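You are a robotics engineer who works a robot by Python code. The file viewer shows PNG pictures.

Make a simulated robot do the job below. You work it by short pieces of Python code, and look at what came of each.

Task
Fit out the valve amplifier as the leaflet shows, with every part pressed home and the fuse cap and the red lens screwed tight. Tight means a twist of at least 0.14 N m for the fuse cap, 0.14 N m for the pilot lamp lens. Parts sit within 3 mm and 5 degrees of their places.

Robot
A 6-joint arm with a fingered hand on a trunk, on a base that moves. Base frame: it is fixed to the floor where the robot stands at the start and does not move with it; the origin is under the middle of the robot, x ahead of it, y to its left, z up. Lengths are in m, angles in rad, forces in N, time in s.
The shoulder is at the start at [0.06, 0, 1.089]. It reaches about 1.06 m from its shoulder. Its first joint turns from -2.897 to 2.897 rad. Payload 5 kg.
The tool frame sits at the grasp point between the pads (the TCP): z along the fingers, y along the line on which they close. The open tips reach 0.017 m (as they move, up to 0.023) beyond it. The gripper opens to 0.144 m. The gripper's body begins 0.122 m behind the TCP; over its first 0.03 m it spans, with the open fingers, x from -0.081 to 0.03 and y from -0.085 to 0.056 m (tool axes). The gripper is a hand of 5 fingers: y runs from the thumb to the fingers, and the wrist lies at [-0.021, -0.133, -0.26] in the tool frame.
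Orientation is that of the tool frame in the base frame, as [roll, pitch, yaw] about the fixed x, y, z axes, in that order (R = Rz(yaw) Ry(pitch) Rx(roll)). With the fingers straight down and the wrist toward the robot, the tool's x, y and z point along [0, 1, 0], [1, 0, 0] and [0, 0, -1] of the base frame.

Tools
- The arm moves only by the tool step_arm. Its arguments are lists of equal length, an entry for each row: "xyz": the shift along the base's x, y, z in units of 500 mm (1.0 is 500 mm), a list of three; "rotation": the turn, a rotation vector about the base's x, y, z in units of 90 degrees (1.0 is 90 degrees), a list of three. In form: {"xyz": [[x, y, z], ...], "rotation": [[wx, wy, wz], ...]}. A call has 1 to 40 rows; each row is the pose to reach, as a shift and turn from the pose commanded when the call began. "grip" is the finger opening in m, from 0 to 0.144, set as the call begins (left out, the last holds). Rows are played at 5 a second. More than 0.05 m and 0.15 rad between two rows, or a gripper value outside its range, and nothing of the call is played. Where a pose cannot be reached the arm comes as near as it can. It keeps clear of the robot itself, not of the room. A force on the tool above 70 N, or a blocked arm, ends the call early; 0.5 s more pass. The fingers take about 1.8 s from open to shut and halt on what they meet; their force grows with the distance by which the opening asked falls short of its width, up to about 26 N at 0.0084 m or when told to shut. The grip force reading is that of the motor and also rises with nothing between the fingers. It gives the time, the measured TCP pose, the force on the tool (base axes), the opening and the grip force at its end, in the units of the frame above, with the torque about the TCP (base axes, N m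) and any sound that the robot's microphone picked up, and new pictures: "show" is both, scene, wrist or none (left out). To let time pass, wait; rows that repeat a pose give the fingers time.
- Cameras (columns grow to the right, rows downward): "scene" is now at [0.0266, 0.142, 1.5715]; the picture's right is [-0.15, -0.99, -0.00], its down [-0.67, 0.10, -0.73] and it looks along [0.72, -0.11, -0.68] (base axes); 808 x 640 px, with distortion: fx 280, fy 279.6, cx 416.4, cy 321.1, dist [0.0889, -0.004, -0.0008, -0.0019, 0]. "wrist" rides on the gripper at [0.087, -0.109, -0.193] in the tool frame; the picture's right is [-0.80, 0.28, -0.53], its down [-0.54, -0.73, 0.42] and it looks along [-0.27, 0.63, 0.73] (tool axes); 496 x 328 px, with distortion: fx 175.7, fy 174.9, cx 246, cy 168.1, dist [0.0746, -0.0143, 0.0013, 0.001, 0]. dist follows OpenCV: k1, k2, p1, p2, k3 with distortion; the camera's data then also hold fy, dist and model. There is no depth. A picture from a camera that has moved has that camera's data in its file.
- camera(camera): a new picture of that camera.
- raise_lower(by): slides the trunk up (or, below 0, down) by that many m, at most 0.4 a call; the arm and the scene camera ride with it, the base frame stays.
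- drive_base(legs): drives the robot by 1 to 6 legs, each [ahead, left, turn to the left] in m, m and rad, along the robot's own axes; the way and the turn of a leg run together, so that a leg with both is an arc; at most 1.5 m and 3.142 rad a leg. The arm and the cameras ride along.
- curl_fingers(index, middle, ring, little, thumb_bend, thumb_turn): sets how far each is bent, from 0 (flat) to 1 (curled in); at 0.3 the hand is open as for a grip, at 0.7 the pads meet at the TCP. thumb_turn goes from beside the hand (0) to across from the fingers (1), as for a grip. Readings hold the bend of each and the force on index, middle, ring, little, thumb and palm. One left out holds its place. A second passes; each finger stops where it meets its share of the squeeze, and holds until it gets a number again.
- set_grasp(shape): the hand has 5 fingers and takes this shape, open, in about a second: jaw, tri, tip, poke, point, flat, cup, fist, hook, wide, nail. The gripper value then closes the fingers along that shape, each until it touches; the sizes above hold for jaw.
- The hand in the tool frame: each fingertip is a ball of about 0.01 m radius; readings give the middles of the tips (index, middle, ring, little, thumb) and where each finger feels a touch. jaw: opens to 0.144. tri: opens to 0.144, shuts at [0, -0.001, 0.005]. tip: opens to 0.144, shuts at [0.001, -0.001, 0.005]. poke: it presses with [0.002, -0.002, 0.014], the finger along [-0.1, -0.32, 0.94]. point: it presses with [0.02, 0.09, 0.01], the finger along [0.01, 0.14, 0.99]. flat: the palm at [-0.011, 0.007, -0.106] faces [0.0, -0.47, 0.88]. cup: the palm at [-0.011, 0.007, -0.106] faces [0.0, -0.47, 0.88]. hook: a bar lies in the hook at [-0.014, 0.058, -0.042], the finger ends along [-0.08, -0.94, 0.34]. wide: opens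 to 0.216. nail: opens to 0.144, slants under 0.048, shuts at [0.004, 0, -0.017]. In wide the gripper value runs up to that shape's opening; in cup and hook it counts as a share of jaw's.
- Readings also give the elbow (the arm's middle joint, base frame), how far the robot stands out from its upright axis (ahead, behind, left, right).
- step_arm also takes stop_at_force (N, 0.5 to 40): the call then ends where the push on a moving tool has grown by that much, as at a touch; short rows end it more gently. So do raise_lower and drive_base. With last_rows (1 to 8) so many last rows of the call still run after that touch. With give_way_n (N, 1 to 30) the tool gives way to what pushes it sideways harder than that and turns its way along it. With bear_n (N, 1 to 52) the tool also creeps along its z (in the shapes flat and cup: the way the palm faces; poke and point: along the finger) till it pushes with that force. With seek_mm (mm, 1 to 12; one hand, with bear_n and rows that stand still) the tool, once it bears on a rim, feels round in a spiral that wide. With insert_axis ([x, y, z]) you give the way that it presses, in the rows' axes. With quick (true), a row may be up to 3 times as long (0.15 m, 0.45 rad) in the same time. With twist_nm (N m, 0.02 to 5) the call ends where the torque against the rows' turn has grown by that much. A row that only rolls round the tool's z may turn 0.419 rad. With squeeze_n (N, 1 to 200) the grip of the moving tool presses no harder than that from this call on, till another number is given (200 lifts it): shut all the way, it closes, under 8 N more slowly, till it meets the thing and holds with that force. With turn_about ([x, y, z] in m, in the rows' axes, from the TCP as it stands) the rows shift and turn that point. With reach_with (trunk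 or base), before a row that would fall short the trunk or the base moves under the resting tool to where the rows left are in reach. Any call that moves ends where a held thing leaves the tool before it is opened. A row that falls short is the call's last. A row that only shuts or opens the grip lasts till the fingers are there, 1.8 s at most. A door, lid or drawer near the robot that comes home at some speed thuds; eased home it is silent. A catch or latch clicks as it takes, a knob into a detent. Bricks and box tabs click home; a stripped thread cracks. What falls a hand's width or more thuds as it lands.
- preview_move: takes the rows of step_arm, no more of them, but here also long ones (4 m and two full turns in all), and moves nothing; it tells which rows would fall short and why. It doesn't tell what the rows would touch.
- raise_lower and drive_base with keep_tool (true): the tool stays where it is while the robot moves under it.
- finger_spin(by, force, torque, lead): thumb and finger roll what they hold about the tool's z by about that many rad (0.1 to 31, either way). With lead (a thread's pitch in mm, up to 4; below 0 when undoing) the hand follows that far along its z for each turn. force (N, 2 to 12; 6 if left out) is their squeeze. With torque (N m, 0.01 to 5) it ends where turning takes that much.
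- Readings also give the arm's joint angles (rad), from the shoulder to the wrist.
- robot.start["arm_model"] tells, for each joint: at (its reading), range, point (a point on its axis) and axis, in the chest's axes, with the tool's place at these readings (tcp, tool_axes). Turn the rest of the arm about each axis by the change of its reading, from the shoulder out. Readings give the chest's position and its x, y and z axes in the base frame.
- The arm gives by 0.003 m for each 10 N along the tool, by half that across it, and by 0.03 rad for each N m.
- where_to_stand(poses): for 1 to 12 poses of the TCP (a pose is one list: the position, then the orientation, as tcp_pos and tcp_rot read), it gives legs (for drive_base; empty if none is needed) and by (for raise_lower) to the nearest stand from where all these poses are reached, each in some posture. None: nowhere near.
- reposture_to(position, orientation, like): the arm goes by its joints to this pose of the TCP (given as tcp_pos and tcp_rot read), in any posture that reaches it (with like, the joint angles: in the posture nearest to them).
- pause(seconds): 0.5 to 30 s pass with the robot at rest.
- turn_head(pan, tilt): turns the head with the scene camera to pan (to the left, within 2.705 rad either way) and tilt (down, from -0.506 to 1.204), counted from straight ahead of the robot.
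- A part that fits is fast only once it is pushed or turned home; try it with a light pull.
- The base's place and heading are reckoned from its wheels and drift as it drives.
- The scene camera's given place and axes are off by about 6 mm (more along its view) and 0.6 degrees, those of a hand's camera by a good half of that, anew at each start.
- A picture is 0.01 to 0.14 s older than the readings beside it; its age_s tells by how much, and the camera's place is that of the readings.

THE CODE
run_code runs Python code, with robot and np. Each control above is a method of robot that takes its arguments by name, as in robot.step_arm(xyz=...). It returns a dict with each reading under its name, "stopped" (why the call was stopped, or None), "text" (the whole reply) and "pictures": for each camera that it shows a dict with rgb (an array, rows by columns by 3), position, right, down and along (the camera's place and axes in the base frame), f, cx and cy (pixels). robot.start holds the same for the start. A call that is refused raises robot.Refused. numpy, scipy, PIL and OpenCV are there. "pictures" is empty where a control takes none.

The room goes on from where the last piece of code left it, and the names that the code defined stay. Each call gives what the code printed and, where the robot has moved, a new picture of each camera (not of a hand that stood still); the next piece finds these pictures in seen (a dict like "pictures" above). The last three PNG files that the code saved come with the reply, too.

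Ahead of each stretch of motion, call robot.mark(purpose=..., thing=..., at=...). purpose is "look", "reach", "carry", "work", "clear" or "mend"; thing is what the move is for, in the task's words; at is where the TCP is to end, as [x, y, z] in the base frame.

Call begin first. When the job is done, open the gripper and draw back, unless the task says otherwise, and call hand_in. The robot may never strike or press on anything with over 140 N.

Request:
begin()

```text
The code runs in /workdir/runs/start0.
time_s: 0.0
tcp_pos: [0.4234, -0.2907, 1.0695]
tcp_rot: [3.14, 0.001, 1.57]
force: [-0.5, 0.2, -0.2]
wrist_torque: [-0.01, -0.03, 0.02]
width: 0.1438
gripper_force: 0.1
shape: jaw
bend: [0.3, 0.3, 0.3, 0.3, 0.3, 0.97]
finger forces: [0.1, 0.0, 0.1, 0.0, 0.1, 0.0]
fingertips: [[0.0095, 0.0807, 0.0055], [-0.0164, 0.0817, 0.0062], [-0.0385, 0.0834, -0.0007], [-0.0607, 0.08, -0.0258], [0.0005, -0.0831, 0.0029]]
joint angles: [0.934, -0.133, 0.0, 2.08, 0.389, 1.044, -1.564]
elbow: [0.0552, 0.0067, 1.4476]
trunk travel left (down, up): [-0.498, 0.092]
robot x, y, heading: [0.0018, 0.0053, 0.001]
stands out: [0.532, 0.319, 0.319, 0.379]
chest position: [-0.0001, -0.0004, 1.0889]
chest axes: [[1.0, 0.0, -0.0003], [0.0, 1.0, 0.0003], [0.0003, -0.0003, 1.0]]
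head pan, tilt: [-0.154, 0.747]
at 0 s; pictures: scene, wrist
```

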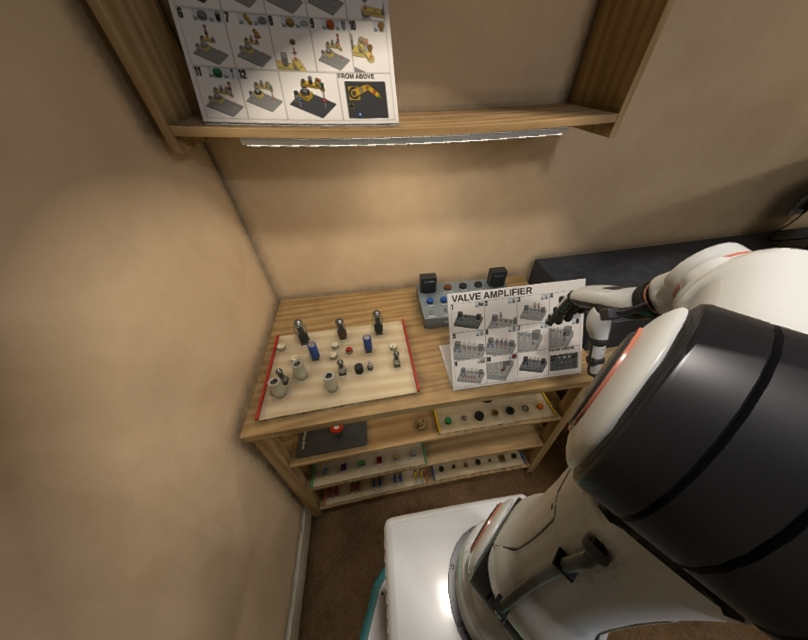

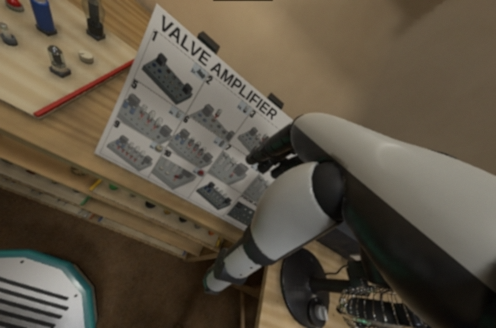

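```python
from PIL import Image
import cv2, time
print(robot.start.keys())
print(robot.start['arm_model'])
p=robot.start['pictures']
print({k:v for k,v in p['scene'].items() if k!='rgb'})
print({k:v for k,v in p['wrist'].items() if k!='rgb'})
def crop(im,x0,y0,x1,y1,s,name):
    a=Image.fromarray(im[y0:y1,x0:x1]).resize((int((x1-x0)*s),int((y1-y0)*s)),Image.BICUBIC); a.save(name)
crop(p['scene']['rgb'],410,255,610,405,6,'a.png')
crop(p['scene']['rgb'],240,290,440,440,6,'b.png')
crop(p['wrist']['rgb'],80,0,310,240,5,'c.png')
```

```text
dict_keys(['stopped', 'text', 'time_s', 'tcp_pos', 'tcp_rot', 'force', 'wrist_torque', 'width', 'gripper_force', 'shape', 'bend', 'finger forces', 'fingertips', 'joint angles', 'elbow', 'trunk travel left (down, up)', 'robot x, y, heading', 'stands out', 'chest position', 'chest axes', 'head pan, tilt', 'pictures', 'arm_model'])
{'at': [0.93393, -0.13352, 0.0, 2.08113, 0.38886, 1.04441, -1.56382], 'range': [[-2.86234, 2.86234], [-1.46608, 2.05949], [0.0, 0.0], [0.03491, 2.56563], [-2.86234, 2.86234], [-2.86234, 2.86234], [-3.00197, 3.00197]], 'point': [[0.0598, 0.0002, -0.1714], [0.0597, 0.0003, 0.0003], [0.0513, 0.0117, 0.1054], [0.0547, 0.007, 0.356], [0.1359, -0.1027, 0.3442], [0.2902, -0.3113, 0.2416], [0.3323, -0.3113, 0.1857]], 'axis': [[0.0003, -0.0003, -1.0], [0.8039, 0.5947, 0.0], [0.0, 0.0, 0.0], [0.8039, 0.5947, 0.0], [0.5531, -0.7476, -0.3676], [0.9926, 0.0056, 0.1215], [0.6017, -0.0006, -0.7988]], 'slides': [False, False, False, False, False, False, False], 'tcp': [0.4235, -0.2901, -0.0186], 'tool_axes': [[0.0005, 1.0, -0.0004], [1.0, -0.0005, -0.0002], [-0.0002, -0.0004, -1.0]]}
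{'position': array([0.0266, 0.142 , 1.5715]), 'right': array([-1.535e-01, -9.881e-01, -2.000e-04]), 'down': array([-0.6722,  0.1046, -0.7329]), 'along': array([ 0.7243, -0.1124, -0.6803]), 'f': 280.0, 'cx': 416.4, 'cy': 321.1, 'fy': 279.6, 'dist': array([ 0.0889, -0.004 , -0.0008, -0.0019,  0.    ]), 'model': 'radial', 'age_s': 0.025}
{'position': array([ 0.3152, -0.2032,  1.2634]), 'right': array([ 0.2826, -0.7976,  0.5329]), 'down': array([-0.7272, -0.5405, -0.4232]), 'along': array([ 0.6255, -0.268 , -0.7327]), 'f': 175.7, 'cx': 246.0, 'cy': 168.1, 'fy': 174.9, 'dist': array([ 0.0746, -0.0143,  0.0013,  0.001 ,  0.    ]), 'model': 'radial', 'age_s': 0.044}
at 0 s; pictures: a.png, b.png, c.png
```

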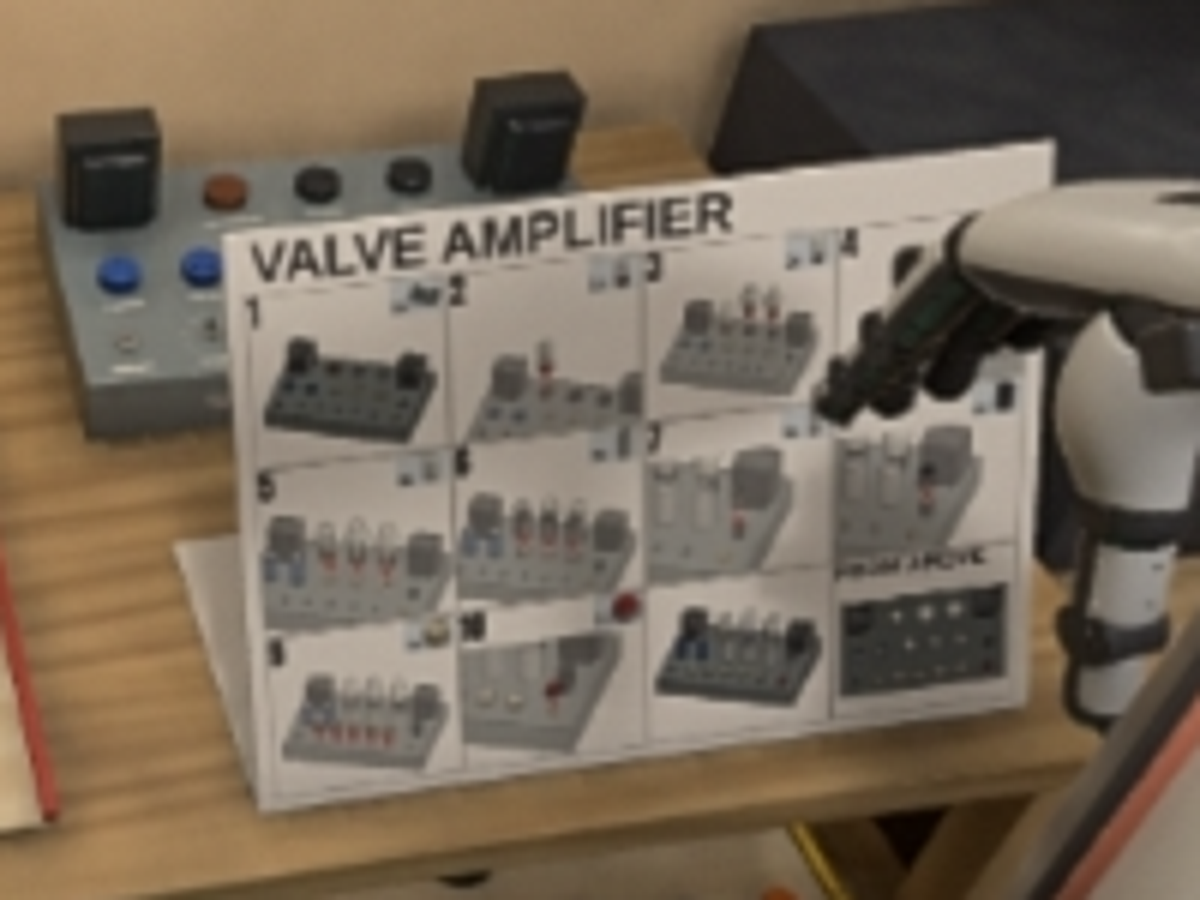

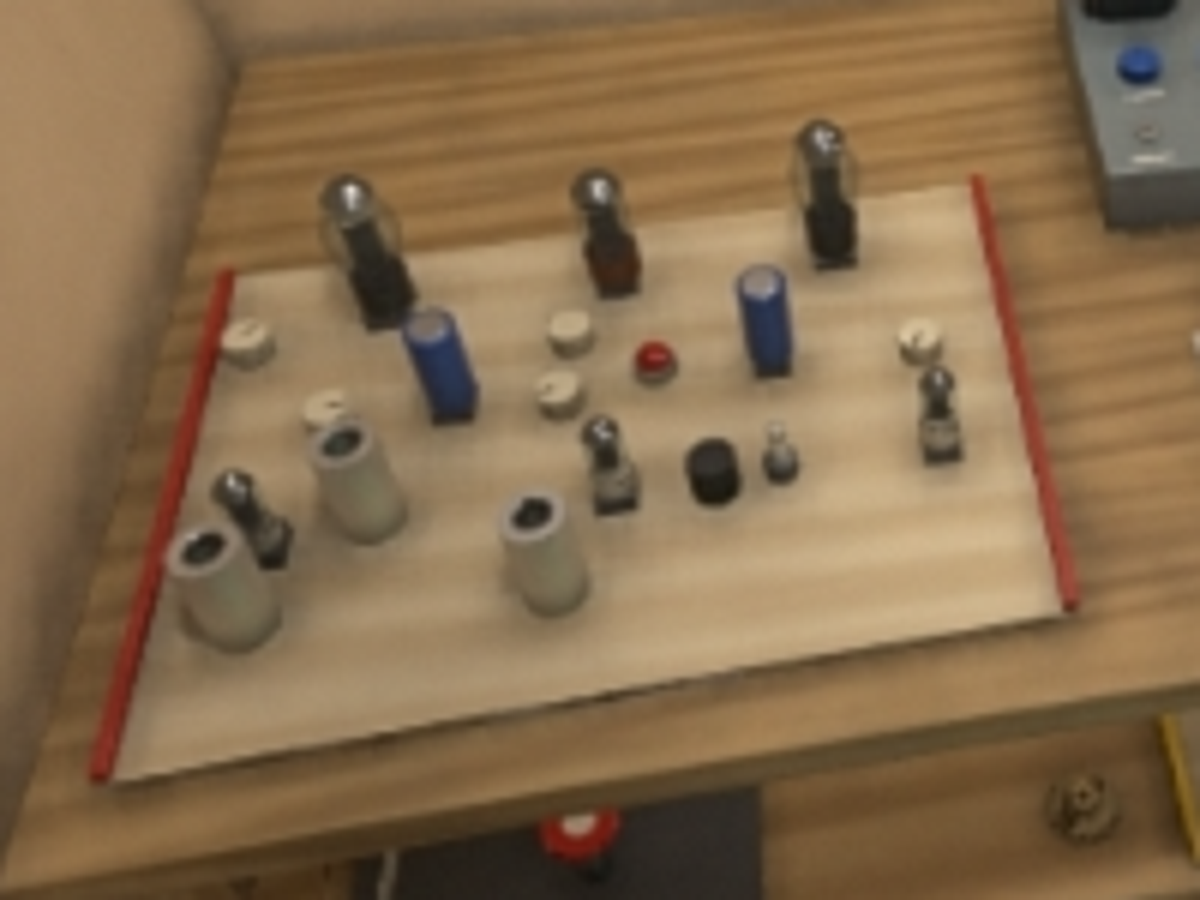

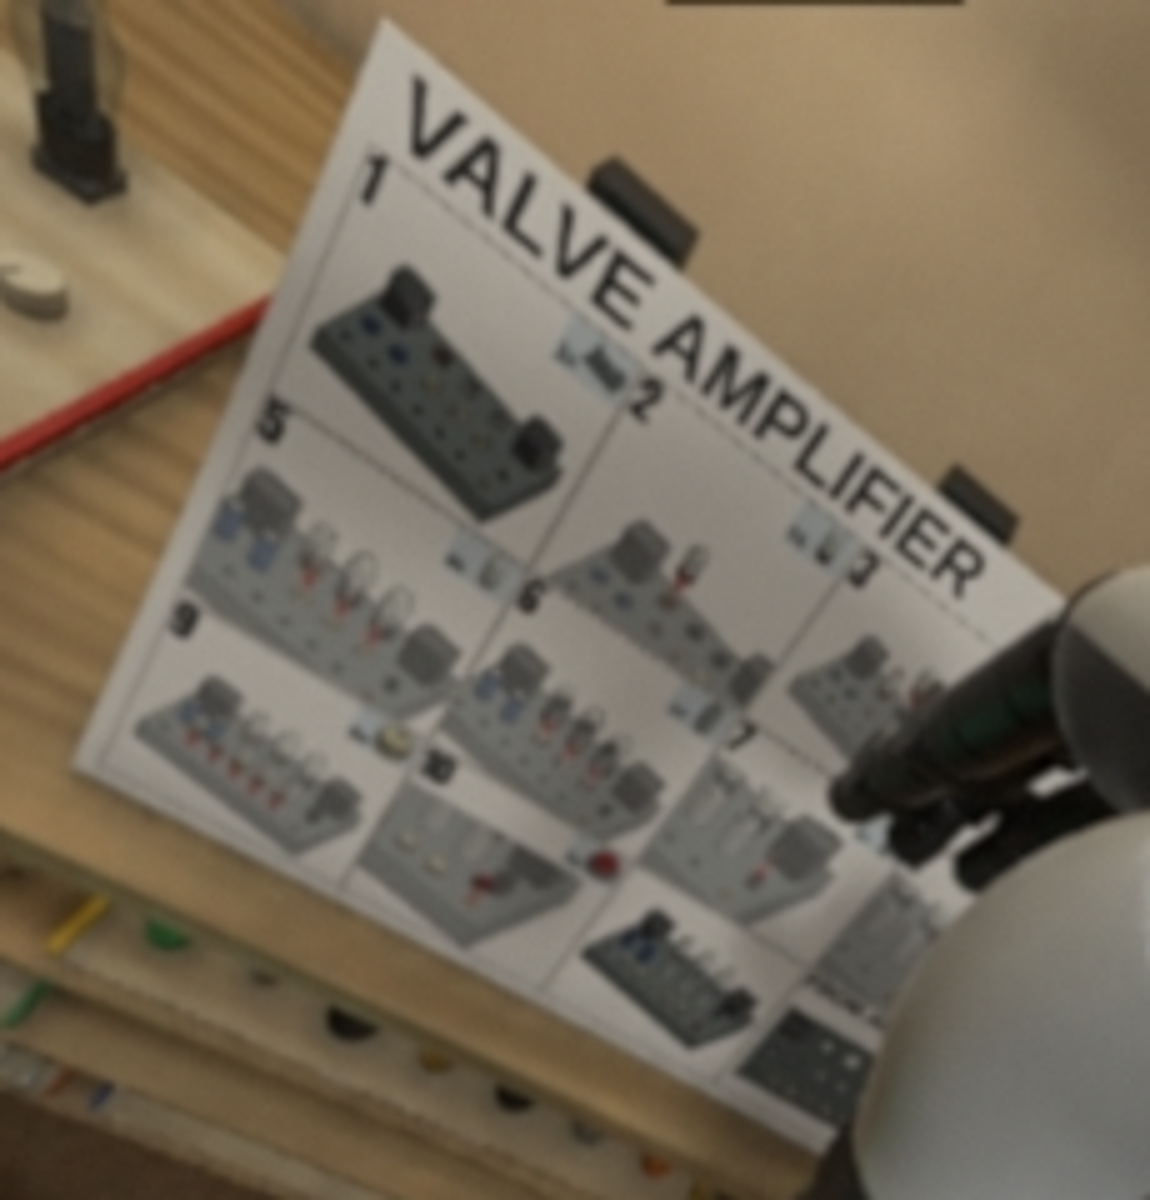

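```python
from scipy.spatial.transform import Rotation as Rot
from PIL import ImageDraw
np.set_printoptions(precision=4,suppress=True,linewidth=160)
def KD(c): return np.array([[c['f'],0,c['cx']],[0,c.get('fy',c['f']),c['cy']],[0,0,1.]]),np.array(c['dist'],float)
def RC(c):
    M=np.array([c['right'],c['down'],c['along']],float); u,s,vt=np.linalg.svd(M); return u@vt
def proj(c,P):
    P=np.atleast_2d(np.array(P,float)); K,D=KD(c); q=(P-c['position'])@RC(c).T
    x=q[:,0]/q[:,2]; y=q[:,1]/q[:,2]; r2=x*x+y*y; f=1+D[0]*r2+D[1]*r2**2+D[4]*r2**3
    xd=x*f+2*D[2]*x*y+D[3]*(r2+2*x*x); yd=y*f+D[2]*(r2+2*y*y)+2*D[3]*x*y
    return np.c_[K[0,0]*xd+K[0,2],K[1,1]*yd+K[1,2]]
def ray(c,uv):
    K,D=KD(c); n=cv2.undistortPointsIter(np.array([[uv]],float),K,D,None,None,(3,100,1e-10))[0,0]
    d=RC(c).T@np.array([n[0],n[1],1]); return d/np.linalg.norm(d)
def onz(c,uv,z):
    d=ray(c,uv); return c['position']+d*(z-c['position'][2])/d[2]
def tri(obs):
    A=np.zeros((3,3));b=np.zeros(3)
    for c,uv in obs:
        d=ray(c,uv);M=np.eye(3)-np.outer(d,d);A+=M;b+=M@c['position']
    P=np.linalg.solve(A,b); return P,[np.round(proj(c,P)[0]-uv,1) for c,uv in obs]
S0=p['scene'];W0=p['wrist']
def cp(x0,y0,s,u,v): return (x0+(u+.5)/s-.5,y0+(v+.5)/s-.5)
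print('leaf TL',tri([(S0,cp(410,255,6,222,236)),(W0,cp(80,0,5,386,16))]))
print('leaf BL',tri([(S0,cp(410,255,6,260,812)),(W0,cp(80,0,5,75,768))]))
print('knob',tri([(S0,cp(240,290,6,920,335)),(W0,cp(80,0,5,32,278))]))
crop(W0['rgb'],0,0,140,130,8,'c.png')
```

```text
leaf TL (array([ 0.6317, -0.0372,  1.0943]), [array([-0. ,  0.1]), array([ 0.1, -0.2])])
leaf BL (array([ 0.4839, -0.0409,  0.8412]), [array([0.2, 0.3]), array([ 0.2, -0.5])])
knob (array([0.6763, 0.1222, 0.8575]), [array([0. , 0.4]), array([ 0.3, -0.5])])
at 0 s; pictures: c.png
```

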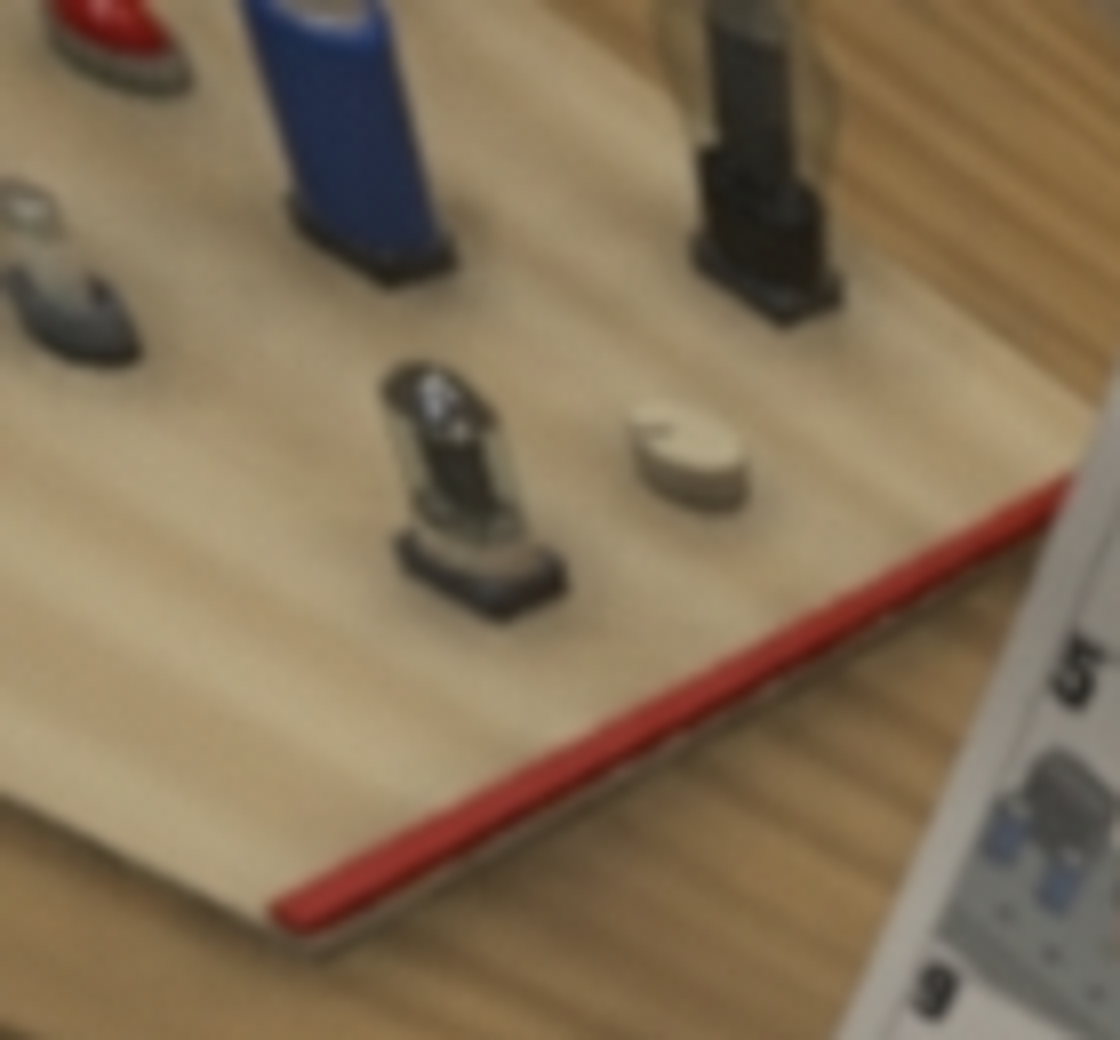

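```python
z=0.84
for n,uv in dict(tFL=(240,435),tBL=(280,298),tFR=(588,381),tBR=(523,276),trayFL=(257,420),trayFR=(419,392),trayBR=(403,320),trayBL=(278,335),leafBR=(581,373),leafback=(439,345),ampFL=(424,327.5)).items(): print(n,onz(S0,uv,z))
print('leafTR',onz(S0,cp(410,255,6,1053,141),1.094))
for zz in (0.88,0.89,0.9):
  print(zz)
  for n,uv in dict(ampFLtop=(82,382),ampBL=(40,180),brown=(226,190),b1=(317,183),b2=(408,173),blue1=(119,272),blue2=(203,267),sh1=(127,343)).items(): print(n,onz(S0,cp(410,255,6,*uv),zz))
for n,uv in dict(pv1=(388,312),rect=(617,282),pv2=(835,255),cap1=(452,408),cap2=(770,362),sv1=(272,552),sv2=(615,497),sv3=(941,448),sh1=(240,618),sh2=(371,512),sh3=(556,585),fcap=(715,485),fuse=(780,468),lens=(656,368),k1=(248,350),k2=(328,420),k3=(571,340),k4=(560,402),k5=(920,347)).items(): print(n,onz(S0,cp(240,290,6,*uv),0.848))
for uv in [(172,130),(610,120),(245,143),(565,133)]:
    print(uv,ray(S0,uv))
```

```text
tFL [0.4466 0.5377 0.84  ]
tBL [1.0295 0.5537 0.84  ]
tFR [ 0.4599 -0.4537  0.84  ]
tBR [ 1.0301 -0.5074  0.84  ]
trayFL [0.4819 0.5073 0.84  ]
trayFR [0.4943 0.0615 0.84  ]
trayBR [0.8195 0.0712 0.84  ]
trayBL [0.8088 0.52   0.84  ]
leafBR [ 0.4901 -0.4508  0.84  ]
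leafback [ 0.671  -0.0384  0.84  ]
ampFL [ 0.7661 -0.0016  0.84  ]
leafTR [ 0.6408 -0.4488  1.094 ]
0.88
ampFLtop [0.7741 0.0006 0.88  ]
ampBL [ 0.9868 -0.0064  0.88  ]
brown [ 0.9549 -0.1327  0.88  ]
b1 [ 0.953  -0.1974  0.88  ]
b2 [ 0.9543 -0.2635  0.88  ]
blue1 [ 0.8766 -0.042   0.88  ]
blue2 [ 0.8732 -0.0977  0.88  ]
sh1 [ 0.8057 -0.0336  0.88  ]
0.89
ampFLtop [0.7633 0.0026 0.89  ]
ampBL [ 0.9729 -0.0043  0.89  ]
brown [ 0.9415 -0.1287  0.89  ]
b1 [ 0.9396 -0.1925  0.89  ]
b2 [ 0.9409 -0.2576  0.89  ]
blue1 [ 0.8643 -0.0393  0.89  ]
blue2 [ 0.8609 -0.0943  0.89  ]
sh1 [ 0.7944 -0.031   0.89  ]
0.9
ampFLtop [0.7525 0.0046 0.9   ]
ampBL [ 0.959  -0.0021  0.9   ]
brown [ 0.9281 -0.1248  0.9   ]
b1 [ 0.9262 -0.1876  0.9   ]
b2 [ 0.9275 -0.2518  0.9   ]
blue1 [ 0.852  -0.0366  0.9   ]
blue2 [ 0.8487 -0.0908  0.9   ]
sh1 [ 0.7832 -0.0285  0.9   ]
pv1 [0.7531 0.4228 0.848 ]
rect [0.7571 0.2951 0.848 ]
pv2 [0.7598 0.1668 0.848 ]
cap1 [0.6734 0.3793 0.848 ]
cap2 [0.6794 0.2078 0.848 ]
sv1 [0.5918 0.456  0.848 ]
sv2 [0.5979 0.2898 0.848 ]
sv3 [0.6028 0.1183 0.848 ]
sh1 [0.5546 0.4635 0.848 ]
sh2 [0.6089 0.4118 0.848 ]
sh3 [0.5479 0.3161 0.848 ]
fcap [0.5973 0.2385 0.848 ]
fuse [0.603  0.2044 0.848 ]
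lens [0.685 0.271 0.848]
k1 [0.7352 0.4943 0.848 ]
k2 [0.6756 0.4431 0.848 ]
k3 [0.7142 0.3189 0.848 ]
k4 [0.6683 0.3221 0.848 ]
k5 [0.6775 0.1228 0.848 ]
(172, 130) [ 0.8899  0.4289 -0.1556]
(610, 120) [ 0.7872 -0.6009 -0.1387]
(245, 143) [ 0.9349  0.3024 -0.1856]
(565, 133) [ 0.8345 -0.5254 -0.166 ]
at 0 s; pictures: none, as the robot has not moved
```

```python
from scipy.optimize import least_squares
AM=robot.start['arm_model']
q0=np.array(AM['at']);PT=np.array(AM['point']);AX=np.array(AM['axis']);RG=np.array(AM['range'])
Rt0=np.array(AM['tool_axes']).T; t0=np.array(AM['tcp'])
def fk(q,pts=False):
    R=np.eye(3);t=np.zeros(3);P=[]
    for i in range(7):
        P.append(R@PT[i]+t)
        if i==2: continue
        Ri=Rot.from_rotvec(AX[i]/np.linalg.norm(AX[i])*(q[i]-q0[i])).as_matrix()
        t=R@(PT[i]-Ri@PT[i])+t; R=R@Ri
    if pts: return R@t0+t,R@Rt0,np.array(P)
    return R@t0+t,R@Rt0
def Rdown(yaw):  # yaw in deg: heading of tool y
    return Rot.from_euler('z',yaw,degrees=True).as_matrix()@np.array([[0,1,0],[1,0,0],[0,0,-1.]])
idx=[0,1,3,4,5,6]
def ik(P,R,chest,qi=None):
    qi=q0 if qi is None else qi
    def f(x):
        q=np.zeros(7);q[idx]=x;t,Rr=fk(q)
        return np.r_[t+chest-P,0.3*Rot.from_matrix(Rr@R.T).as_rotvec()]
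    s=least_squares(f,np.clip(qi[idx],RG[idx,0]+1e-3,RG[idx,1]-1e-3),bounds=(RG[idx,0],RG[idx,1]))
    q=np.zeros(7);q[idx]=s.x;return q,np.linalg.norm(s.fun)
for chest in ([0.09,0.05,1.089],[0.09,0.05,1.17]):
  print(chest)
  for P in ([0.94,-0.26,0.99],[0.94,-0.13,1.06],[0.79,-0.33,0.91],[0.79,-0.03,0.91],[0.75,0.42,0.92],[0.555,0.46,0.9],[0.6,0.12,0.88]):
    for yaw in (-45,0,45):
        q,e=ik(np.array(P),Rdown(yaw),np.array(chest))
        PP=fk(q,True)[2]+chest
        print(P,yaw,np.round(q,2),round(e,3),'elbow',np.round(PP[3],2),'wrist',np.round(PP[5],2))
for h in (0.2,0.3,0.35,0.4): print(h,onz(S0,(388,520),h),onz(S0,(520,495),h))
print(onz(S0,(313,516),0),onz(S0,(530,472),0),onz(S0,(303,560),0))
```

```text
[0.09, 0.05, 1.089]
[0.94, -0.26, 0.99] -45 [ 0.33  0.93  0.    0.78 -0.63  1.02  0.34] 0.0 elbow [ 0.44 -0.05  1.27] wrist [ 0.83 -0.18  1.25]
[0.94, -0.26, 0.99] 0 [ 0.47  1.04  0.    0.6   0.04  1.11 -0.89] 0.0 elbow [ 0.44 -0.1   1.24] wrist [ 0.81 -0.28  1.25]
[0.94, -0.26, 0.99] 45 [ 0.53  1.27  0.    0.21  0.13  1.65 -1.83] 0.053 elbow [ 0.45 -0.13  1.16] wrist [ 0.8  -0.33  1.24]
[0.94, -0.13, 1.06] -45 [ 0.15  0.78  0.    0.87 -0.76  1.17  0.47] 0.0 elbow [0.42 0.01 1.31] wrist [ 0.83 -0.05  1.32]
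[0.94, -0.13, 1.06] 0 [ 0.3   0.77  0.    0.88 -0.04  1.03 -0.66] 0.0 elbow [ 0.41 -0.03  1.31] wrist [ 0.81 -0.15  1.32]
[0.94, -0.13, 1.06] 45 [ 0.39  1.17  0.    0.21  0.06  1.74 -1.67] 0.024 elbow [ 0.46 -0.08  1.19] wrist [ 0.83 -0.23  1.31]
[0.79, -0.33, 0.91] -45 [ 0.52  0.63  0.    1.49 -0.53  0.49  0.46] 0.0 elbow [ 0.36 -0.07  1.35] wrist [ 0.68 -0.25  1.17]
[0.79, -0.33, 0.91] 0 [ 0.67  0.73  0.    1.32  0.45  0.77 -1.31] 0.0 elbow [ 0.36 -0.11  1.33] wrist [ 0.66 -0.35  1.17]
[0.79, -0.33, 0.91] 45 [ 0.72  1.11  0.    0.65  0.16  1.65 -2.13] 0.0 elbow [ 0.4  -0.17  1.21] wrist [ 0.71 -0.44  1.17]
[0.79, -0.03, 0.91] -45 [ 0.    0.44  0.    1.8   2.46 -0.69 -1.52] 0.0 elbow [0.33 0.05 1.39] wrist [0.68 0.05 1.17]
[0.79, -0.03, 0.91] 0 [ 0.2   0.4   0.    1.85  0.37  0.32 -0.67] 0.0 elbow [0.32 0.02 1.4 ] wrist [ 0.66 -0.05  1.17]
[0.79, -0.03, 0.91] 45 [ 0.33  0.58  0.    1.57  0.54  0.99 -1.88] 0.0 elbow [ 0.37 -0.02  1.36] wrist [ 0.71 -0.14  1.17]
[0.75, 0.42, 0.92] -45 [-0.74  0.78  0.    1.22  2.85 -1.43 -0.93] 0.0 elbow [0.35 0.24 1.31] wrist [0.64 0.5  1.18]
[0.75, 0.42, 0.92] 0 [-0.64  0.55  0.    1.6   2.59 -0.67 -1.79] 0.0 elbow [0.32 0.18 1.37] wrist [0.62 0.4  1.18]
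[0.75, 0.42, 0.92] 45 [-0.46  0.55  0.    1.6   0.37  0.48 -0.84] 0.0 elbow [0.34 0.15 1.37] wrist [0.67 0.31 1.18]
[0.555, 0.46, 0.9] -45 [-1.03  0.55  0.    1.66 -1.08  1.43  1.74] 0.0 elbow [0.26 0.24 1.37] wrist [0.45 0.54 1.16]
[0.555, 0.46, 0.9] 0 [-0.96  0.32  0.    2.01  2.38 -0.75 -1.25] 0.0 elbow [0.23 0.17 1.41] wrist [0.42 0.44 1.16]
[0.555, 0.46, 0.9] 45 [-0.74  0.25  0.    2.11  0.13  0.17 -0.25] 0.0 elbow [0.24 0.14 1.42] wrist [0.48 0.35 1.16]
[0.6, 0.12, 0.88] -45 [-0.41  0.13  0.    2.33 -1.25  0.82  1.81] 0.0 elbow [0.23 0.08 1.44] wrist [0.49 0.2  1.14]
[0.6, 0.12, 0.88] 0 [-0.15  0.    0.    2.49  1.72 -0.11 -1.54] 0.0 elbow [0.19 0.06 1.44] wrist [0.47 0.1  1.14]
[0.6, 0.12, 0.88] 45 [ 0.11  0.13  0.    2.33  0.99  0.62 -2.03] 0.0 elbow [0.23 0.04 1.43] wrist [0.52 0.01 1.14]
[0.09, 0.05, 1.17]
[0.94, -0.26, 0.99] -45 [ 0.32  0.95  0.    0.96  2.86 -0.78 -2.17] 0.01 elbow [ 0.44 -0.05  1.34] wrist [ 0.82 -0.17  1.24]
[0.94, -0.26, 0.99] 0 [ 0.47  1.06  0.    0.75  0.15  0.91 -0.91] 0.0 elbow [ 0.44 -0.1   1.31] wrist [ 0.81 -0.28  1.25]
[0.94, -0.26, 0.99] 45 [ 0.53  1.36  0.    0.21  0.17  1.57 -1.85] 0.044 elbow [ 0.45 -0.13  1.2 ] wrist [ 0.81 -0.34  1.24]
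[0.94, -0.13, 1.06] -45 [ 0.15  0.8   0.    1.03 -0.76  0.97  0.63] 0.0 elbow [0.43 0.01 1.39] wrist [ 0.83 -0.05  1.32]
[0.94, -0.13, 1.06] 0 [ 0.3   0.8   0.    1.03  0.06  0.82 -0.67] 0.0 elbow [ 0.42 -0.03  1.39] wrist [ 0.81 -0.15  1.32]
[0.94, -0.13, 1.06] 45 [ 0.39  1.27  0.    0.21  0.09  1.67 -1.7 ] 0.01 elbow [ 0.47 -0.08  1.24] wrist [ 0.85 -0.23  1.32]
[0.79, -0.33, 0.91] -45 [ 0.52  0.75  0.    1.51  2.65 -0.34 -2.28] 0.0 elbow [ 0.38 -0.08  1.4 ] wrist [ 0.68 -0.25  1.17]
[0.79, -0.33, 0.91] 0 [ 0.67  0.84  0.    1.35  0.62  0.65 -1.43] 0.0 elbow [ 0.38 -0.13  1.38] wrist [ 0.66 -0.35  1.17]
[0.79, -0.33, 0.91] 45 [ 0.72  1.2   0.    0.7   0.24  1.51 -2.16] 0.0 elbow [ 0.41 -0.18  1.26] wrist [ 0.71 -0.44  1.17]
[0.79, -0.03, 0.91] -45 [ 0.    0.57  0.    1.83  2.21 -0.58 -1.3 ] 0.0 elbow [0.37 0.05 1.45] wrist [0.68 0.05 1.17]
[0.79, -0.03, 0.91] 0 [ 0.2   0.55  0.    1.88  0.91  0.17 -1.15] 0.0 elbow [0.36 0.01 1.45] wrist [ 0.66 -0.05  1.17]
[0.79, -0.03, 0.91] 45 [ 0.33  0.71  0.    1.59  0.68  0.88 -2.  ] 0.0 elbow [ 0.4  -0.03  1.41] wrist [ 0.71 -0.14  1.17]
[0.75, 0.42, 0.92] -45 [-0.74  0.88  0.    1.25  2.77 -1.3  -0.88] 0.0 elbow [0.37 0.25 1.37] wrist [0.64 0.5  1.18]
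[0.75, 0.42, 0.92] 0 [-0.64  0.67  0.    1.63  2.37 -0.55 -1.61] 0.0 elbow [0.35 0.2  1.42] wrist [0.62 0.4  1.18]
[0.75, 0.42, 0.92] 45 [-0.46  0.67  0.    1.63  0.63  0.34 -1.04] 0.0 elbow [0.37 0.16 1.42] wrist [0.67 0.31 1.18]
[0.555, 0.46, 0.9] -45 [-1.03  0.68  0.    1.67  2.78 -1.29 -0.53] 0.0 elbow [0.28 0.27 1.42] wrist [0.45 0.54 1.16]
[0.555, 0.46, 0.9] 0 [-0.96  0.48  0.    2.02  2.12 -0.65 -1.  ] 0.0 elbow [0.26 0.21 1.47] wrist [0.42 0.44 1.16]
[0.555, 0.46, 0.9] 45 [-0.74  0.42  0.    2.12  2.64  0.06 -2.7 ] 0.0 elbow [0.28 0.17 1.48] wrist [0.48 0.35 1.16]
[0.6, 0.12, 0.88] -45 [-0.41  0.34  0.    2.34  2.03 -0.72 -0.6 ] 0.0 elbow [0.29 0.11 1.49] wrist [0.49 0.2  1.14]
[0.6, 0.12, 0.88] 0 [-0.15  0.25  0.    2.49  0.44 -0.3  -0.15] 0.0 elbow [0.27 0.07 1.5 ] wrist [0.47 0.1  1.14]
[0.6, 0.12, 0.88] 45 [ 0.11  0.34  0.    2.34  1.39  0.57 -2.46] 0.0 elbow [0.3  0.03 1.49] wrist [0.52 0.01 1.14]
0.2 [0.3509 0.2054 0.2   ] [ 0.3541 -0.351   0.2   ]
0.3 [0.3273 0.2007 0.3   ] [ 0.3302 -0.3151  0.3   ]
0.35 [0.3154 0.1984 0.35  ] [ 0.3183 -0.2971  0.35  ]
0.4 [0.3036 0.1961 0.4   ] [ 0.3063 -0.2791  0.4   ]
[0.4725 0.5511 0.    ] [ 0.4896 -0.5174  0.    ] [0.329  0.5697 0.    ]
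at 0 s; pictures: none, as the robot has not moved
```

```python
def rect(c,O,U,V,w,h,res,img=None,interp=cv2.INTER_CUBIC):
    nx,ny=int(w/res),int(h/res)
    a,b=np.meshgrid((np.arange(nx)+.5)*res,(np.arange(ny)+.5)*res)
    P=O+a.reshape(-1,1)*U+b.reshape(-1,1)*V
    uv=proj(c,P).astype(np.float32)
    return cv2.remap(c['rgb'] if img is None else img,uv[:,0].reshape(ny,nx),uv[:,1].reshape(ny,nx),interp)
def avg(cam,n=8):
    ims=[]
    for i in range(n):
        r=robot.camera(camera=cam); c=r['pictures'][cam]; ims.append(c['rgb'].astype(np.float32))
    c=dict(c); c['f32']=np.mean(ims,0); c['rgb']=np.clip(c['f32']+.5,0,255).astype(np.uint8); c['sd']=np.std(ims,0).mean(); return c
S0a=avg('scene',6); print(S0a['sd'])
TL=np.array([0.6317,-0.0372,1.0943]);BL=np.array([0.4839,-0.0409,0.8412]);TR=np.array([0.6408,-0.4488,1.094])
LU=(TR-TL)/np.linalg.norm(TR-TL);LV=(BL-TL)/np.linalg.norm(BL-TL)
Image.fromarray(rect(S0a,TL,LU,LV,0.415,0.295,0.0003)).save('a.png')
```

```text
0.6996647
at 0 s; pictures: a.png
```

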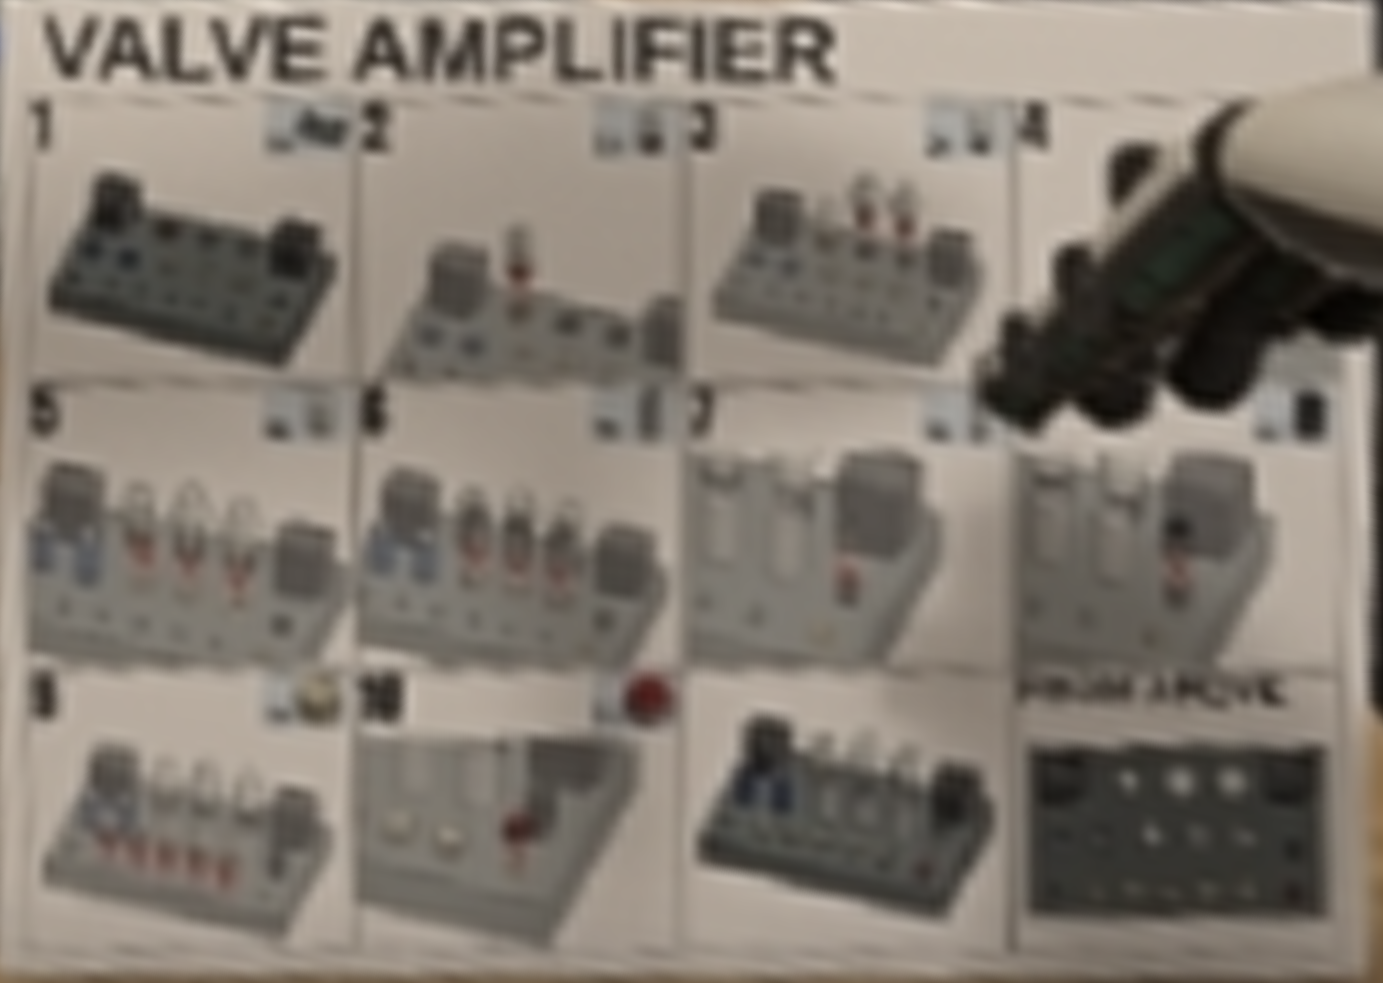

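```python
import pickle
LOG=[]; last=robot.start
def Rof(r): return Rot.from_euler('xyz',r['tcp_rot']).as_matrix()
def Pof(r): return np.array(r['tcp_pos'],float)
def brief(r):
    R=Rof(r); yaw=np.degrees(np.arctan2(R[1,1],R[0,1]))
    print('t',r['time_s'],'P',Pof(r),'yaw %.1f'%yaw,'tilt',np.round(np.degrees(R[:2,2]),2),'F',r['force'],'T',r['wrist_torque'],'w',r['width'],'gf',r['gripper_force'],'ff',r['finger forces'],'stop',r['stopped'])
    ex={k:v for k,v in r.items() if k not in robot.start}
    if ex: print('   ',ex)
def keep(r,quiet=False):
    global last; last=r; LOG.append({k:v for k,v in r.items() if k!='pictures'})
    if not quiet: brief(r)
    return r
def snap(cam='wrist',n=6):
    c=avg(cam,n); c['P']=Pof(last); c['R']=Rof(last); c['tips']=np.array(last['fingertips']); return c
robot.mark(purpose='reach',thing='brown-based valve',at=[0.757,0.295,0.92])
r=keep(robot.set_grasp(shape='tri')); print(r['text'])
```

```text
t 0.9 P [ 0.4233 -0.2907  1.0697] yaw -0.2 tilt [ 0.09 -0.06] F [-0.1, 0.1, 0.9] T [-0.04, 0.0, 0.02] w 0.1434 gf 0.1 ff [0.0, 0.1, 0.0, 0.0, 0.0, 0.1] stop None
time_s: 0.9
tcp_pos: [0.4233, -0.2907, 1.0697]
tcp_rot: [3.14, 0.001, 1.568]
force: [-0.1, 0.1, 0.9]
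wrist_torque: [-0.04, 0.0, 0.02]
width: 0.1434
gripper_force: 0.1
shape: tri
bend: [0.3, 0.3, 0.94, 0.93, 0.31, 0.97]
finger forces: [0.0, 0.1, 0.0, 0.0, 0.0, 0.1]
fingertips: [[0.0135, 0.0816, 0.0049], [-0.0129, 0.082, 0.0058], [-0.0368, -0.0106, -0.077], [-0.0517, -0.0124, -0.0806], [0.0005, -0.0831, 0.0029]]
joint angles: [0.934, -0.134, 0.0, 2.082, 0.389, 1.044, -1.562]
elbow: [0.0552, 0.0067, 1.4476]
trunk travel left (down, up): [-0.498, 0.092]
robot x, y, heading: [0.0018, 0.0053, 0.001]
stands out: [0.532, 0.319, 0.319, 0.379]
chest position: [-0.0002, -0.0004, 1.0889]
chest axes: [[1.0, 0.0, -0.0002], [0.0, 1.0, 0.0003], [0.0002, -0.0003, 1.0]]
head pan, tilt: [-0.154, 0.747]
at 1 s; pictures: scene, wrist
```

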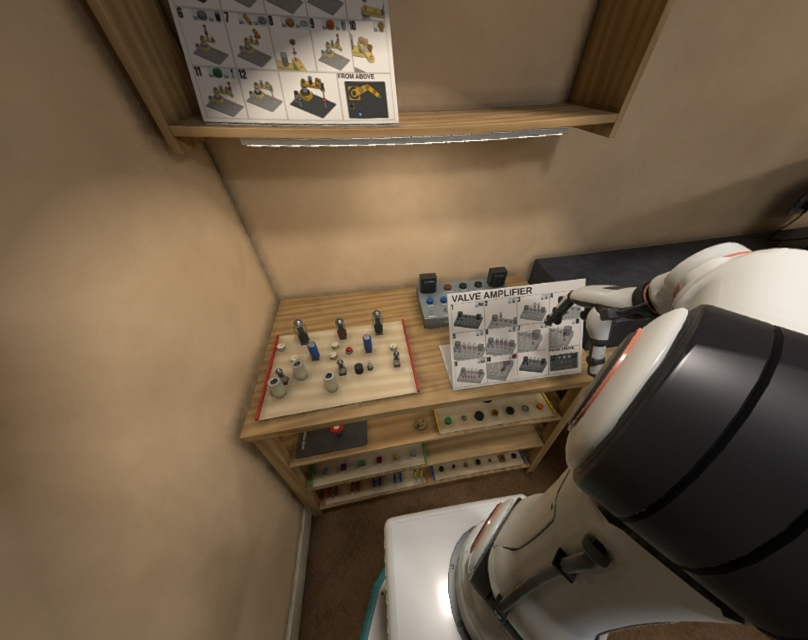

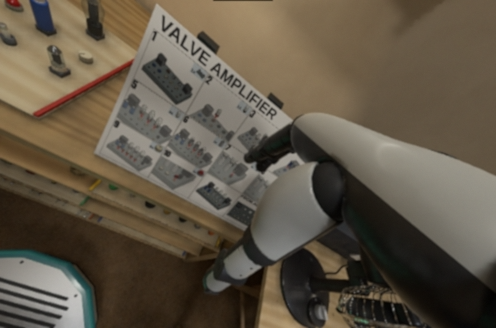

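```python
from scipy.interpolate import CubicSpline, PchipInterpolator
from scipy.spatial.transform import Slerp
def yaw_of(R): return np.degrees(np.arctan2(R[1,1],R[0,1]))
def smoothpath(pts,rad=0.04):
    # pts: rows of x,y,z,yaw ; corners rounded by quadratic Bezier
    pts=[np.array(p,float) for p in pts]; out=[pts[0]]
    for i in range(1,len(pts)-1):
        a,b,c=pts[i-1],pts[i],pts[i+1]; r=rad[i-1] if np.ndim(rad) else rad
        la=np.linalg.norm((b-a)[:3]);lc=np.linalg.norm((c-b)[:3])
        s=b+(a-b)*min(r/max(la,1e-9),0.5 if i>1 else 0.9); e=b+(c-b)*min(r/max(lc,1e-9),0.5 if i<len(pts)-2 else 0.9)
        for t in np.linspace(0,1,15): out.append((1-t)**2*s+2*t*(1-t)*b+t*t*e)
    out.append(pts[-1]); return np.array(out)
def timed(path,v=0.042,w=6.5,acc=0.013):
    d=np.diff(path,axis=0); ds=np.maximum(np.linalg.norm(d[:,:3],axis=1),np.abs(d[:,3])/w*v)+1e-9
    s=np.r_[0,np.cumsum(ds)]; L=s[-1]
    vp=min(v,np.sqrt(L*acc)); ta=vp/acc; T=L/vp+ta; n=max(int(np.ceil(T)),1); t=np.arange(1,n+1)*T/n
    u=np.where(t<ta,0.5*acc*t*t,np.where(t>T-ta,L-0.5*acc*(T-t)**2,vp*(t-ta/2)))
    return np.array([np.interp(u,s,path[:,k]) for k in range(4)]).T
def plan(wps,rad=0.04,start=None,**k):
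    st=np.r_[Pof(last),yaw_of(Rof(last))] if start is None else np.array(start,float)
    return timed(smoothpath([st]+list(wps),rad),**k)
LEAF=dict(TL=TL.copy(),BL=BL.copy(),TR=TR.copy())
def d_leaf(P):
    U=LEAF['TR']-LEAF['TL'];V=LEAF['BL']-LEAF['TL'];q=P-LEAF['TL']
    a=np.clip(q@U/(U@U),0,1);b=np.clip(q@V/(V@V),0,1)
    return np.linalg.norm(q-a[:,None]*U-b[:,None]*V,axis=1)
def handpts(g=0.06):
    h=g/2+0.01
    L=[(0.013,h,0.005,0.011),(-0.013,h,0.005,0.011),(0,-h,0.004,0.012),(0.013,h+0.025,-0.04,0.013),(-0.013,h+0.025,-0.04,0.013),(0,-h-0.025,-0.045,0.016),(0,-0.065,-0.09,0.025)]
    for x in (-0.062,-0.025,0.014):
        for y,z in ((0.036,-0.06),(0.03,-0.1),(-0.01,-0.14),(-0.065,-0.14),(-0.074,-0.17),(-0.03,-0.18)): L.append((x,y,z,0.02))
    L+=[(0.087,-0.109,-0.193,0.035),(0.05,-0.11,-0.2,0.03),(-0.021,-0.09,-0.205,0.055),(-0.021,-0.133,-0.26,0.065)]
    return np.array(L)
def check(rows,g=0.06,chest=None,qi=None,verbose=True):
    chest=np.array(last['chest position']) if chest is None else np.array(chest); q=np.array(last['joint angles']) if qi is None else qi
    H=handpts(g);Q=[];cl=[];em=0
    for p in rows:
        R=Rdown(p[3]);q,e=ik(p[:3],R,chest,q);Q.append(q);em=max(em,e)
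        PP=fk(q,True)[2]+chest
        W=np.r_[H[:,:3]@R.T+p[:3],[PP[5]+(PP[3]-PP[5])*t for t in np.linspace(0.1,1,8)]];rr=np.r_[H[:,3],[0.065]*8]
        sh=np.hypot(np.maximum(0.80-W[:,0],0),np.maximum(1.40-W[:,2],0))
        cl.append([(d_leaf(W)-rr).min(),(0.555-W[:,1]-rr).min(),(1.03-W[:,0]-rr).min(),(sh-rr).min()])
    Q=np.array(Q);cl=np.array(cl)
    if verbose: print('rows',len(rows),'ikerr %.4f'%em,'clear leaf/wall/back/shelf',cl.min(0),'at',cl.argmin(0),'min|q6| %.2f'%np.abs(Q[:,5]).min(),'max dq',np.round(np.abs(np.diff(Q,axis=0)).max(0),2) if len(Q)>1 else '','qend',np.round(Q[-1],2))
    return Q,cl
def torows(rows,base=None):
    P0,R0=(Pof(last),Rof(last)) if base is None else base
    xyz=[((p[:3]-P0)/0.5).tolist() for p in rows]
    rot=[(Rot.from_matrix(Rdown(p[3])@R0.T).as_rotvec()/(np.pi/2)).tolist() for p in rows]
    return xyz,rot
def play(rows,quiet=False,**k):
    assert len(rows)<=40,len(rows)
    xyz,rot=torows(rows); return keep(robot.step_arm(xyz=xyz,rotation=rot,**k),quiet)
rows=plan([(0.46,0.05,1.09,20),(0.53,0.26,1.08,50)],rad=0.12)
Q,cl=check(rows,0.1); print(np.round(Q[::2],2))
print(robot.preview_move(xyz=torows(rows)[0],rotation=torows(rows)[1])['text'])
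```

```text
rows 17 ikerr 0.0000 clear leaf/wall/back/shelf [0.0846 0.2085 0.4094 0.2594] at [ 7 16 16 16] min|q6| 0.79 max dq [0.12 0.08 0.   0.07 0.04 0.03 0.11] qend [-0.35 -0.03  0.    1.95  0.27  0.82 -1.03]
[[ 0.92 -0.14  0.    2.09  0.39  1.04 -1.56]
 [ 0.84 -0.23  0.    2.16  0.38  1.03 -1.51]
 [ 0.66 -0.35  0.    2.25  0.34  1.   -1.38]
 [ 0.44 -0.44  0.    2.31  0.28  0.95 -1.19]
 [ 0.19 -0.45  0.    2.31  0.21  0.88 -0.99]
 [-0.03 -0.38  0.    2.26  0.18  0.82 -0.88]
 [-0.2  -0.24  0.    2.15  0.21  0.79 -0.9 ]
 [-0.31 -0.09  0.    2.01  0.26  0.81 -1.  ]
 [-0.35 -0.03  0.    1.95  0.27  0.82 -1.03]]
every row is in reach
fingertips at the last pose, as now bent (base frame): [[0.572, 0.331, 1.075], [0.593, 0.315, 1.074], [0.553, 0.229, 1.156], [0.562, 0.217, 1.161], [0.477, 0.197, 1.078]]
at 1 s; pictures: scene, wrist
```

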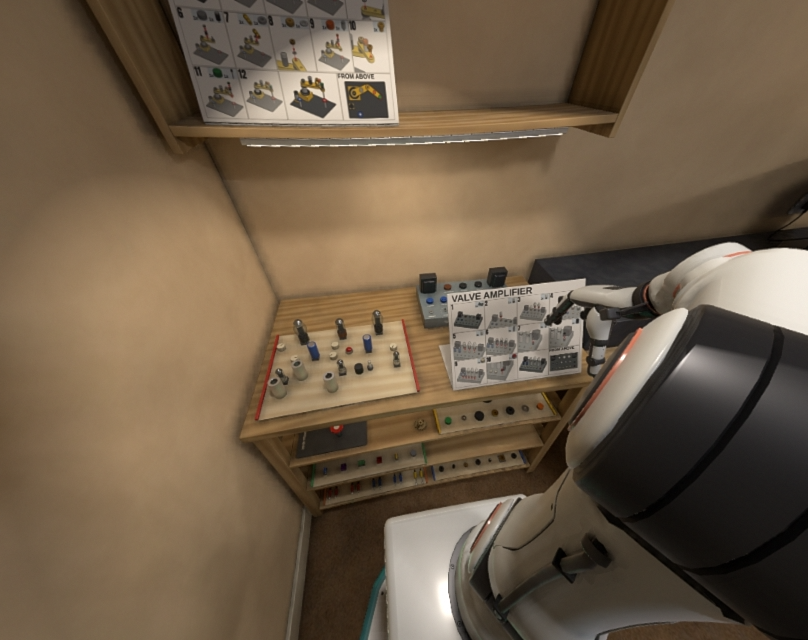

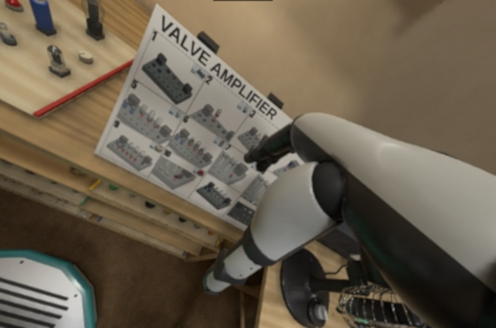

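```python
def headcam(pan,tilt):
    c=dict(S0); al=np.array([np.cos(pan)*np.cos(tilt),np.sin(pan)*np.cos(tilt),-np.sin(tilt)]); rt=np.array([np.sin(pan),-np.cos(pan),0]); c.update(along=al,right=rt,down=np.cross(al,rt)); return c
Qs=[TL+LU*a+LV*b for a,b in ((0.31,0.22),(0.40,0.28),(0.40,0.22),(0.06,0.25),(0.36,0.05))]
for pan,tilt in ((0.2,0.6),(0.25,0.6),(0.3,0.7),(0.15,0.5),(0.1,0.4),(0.2,0.5)):
    print(pan,tilt,np.round(proj(headcam(pan,tilt),Qs)).tolist())
```

```text
0.2 0.6 [[665.0, 462.0], [711.0, 497.0], [714.0, 471.0], [546.0, 451.0], [702.0, 394.0]]
0.25 0.6 [[685.0, 476.0], [735.0, 516.0], [740.0, 489.0], [558.0, 458.0], [728.0, 406.0]]
0.3 0.7 [[689.0, 451.0], [735.0, 490.0], [744.0, 466.0], [561.0, 430.0], [745.0, 387.0]]
0.15 0.5 [[661.0, 488.0], [711.0, 526.0], [710.0, 497.0], [543.0, 482.0], [687.0, 415.0]]
0.1 0.4 [[659.0, 519.0], [713.0, 559.0], [708.0, 526.0], [540.0, 518.0], [675.0, 439.0]]
0.2 0.5 [[683.0, 503.0], [738.0, 545.0], [737.0, 515.0], [555.0, 490.0], [713.0, 428.0]]
at 1 s; pictures: none, as the robot has not moved
```

```python
robot.mark(purpose='look',thing='leaflet and parts tray',at=Pof(last).tolist())
r=keep(robot.turn_head(pan=0.25,tilt=0.55))
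S1=snap('scene',10); print(S1['position'])
Image.fromarray(rect(S1,TL,LU,LV,0.415,0.295,0.0003)).save('a.png')
```

```text
t 2.2 P [ 0.4236 -0.291   1.0693] yaw -0.0 tilt [-0.03 -0.06] F [0.2, -0.3, 0.2] T [-0.02, -0.03, -0.01] w 0.1433 gf 0.1 ff [0.1, 0.1, 0.0, 0.1, 0.1, 0.0] stop None
[0.0322 0.1787 1.5895]
at 2 s; pictures: scene, wrist, a.png
```

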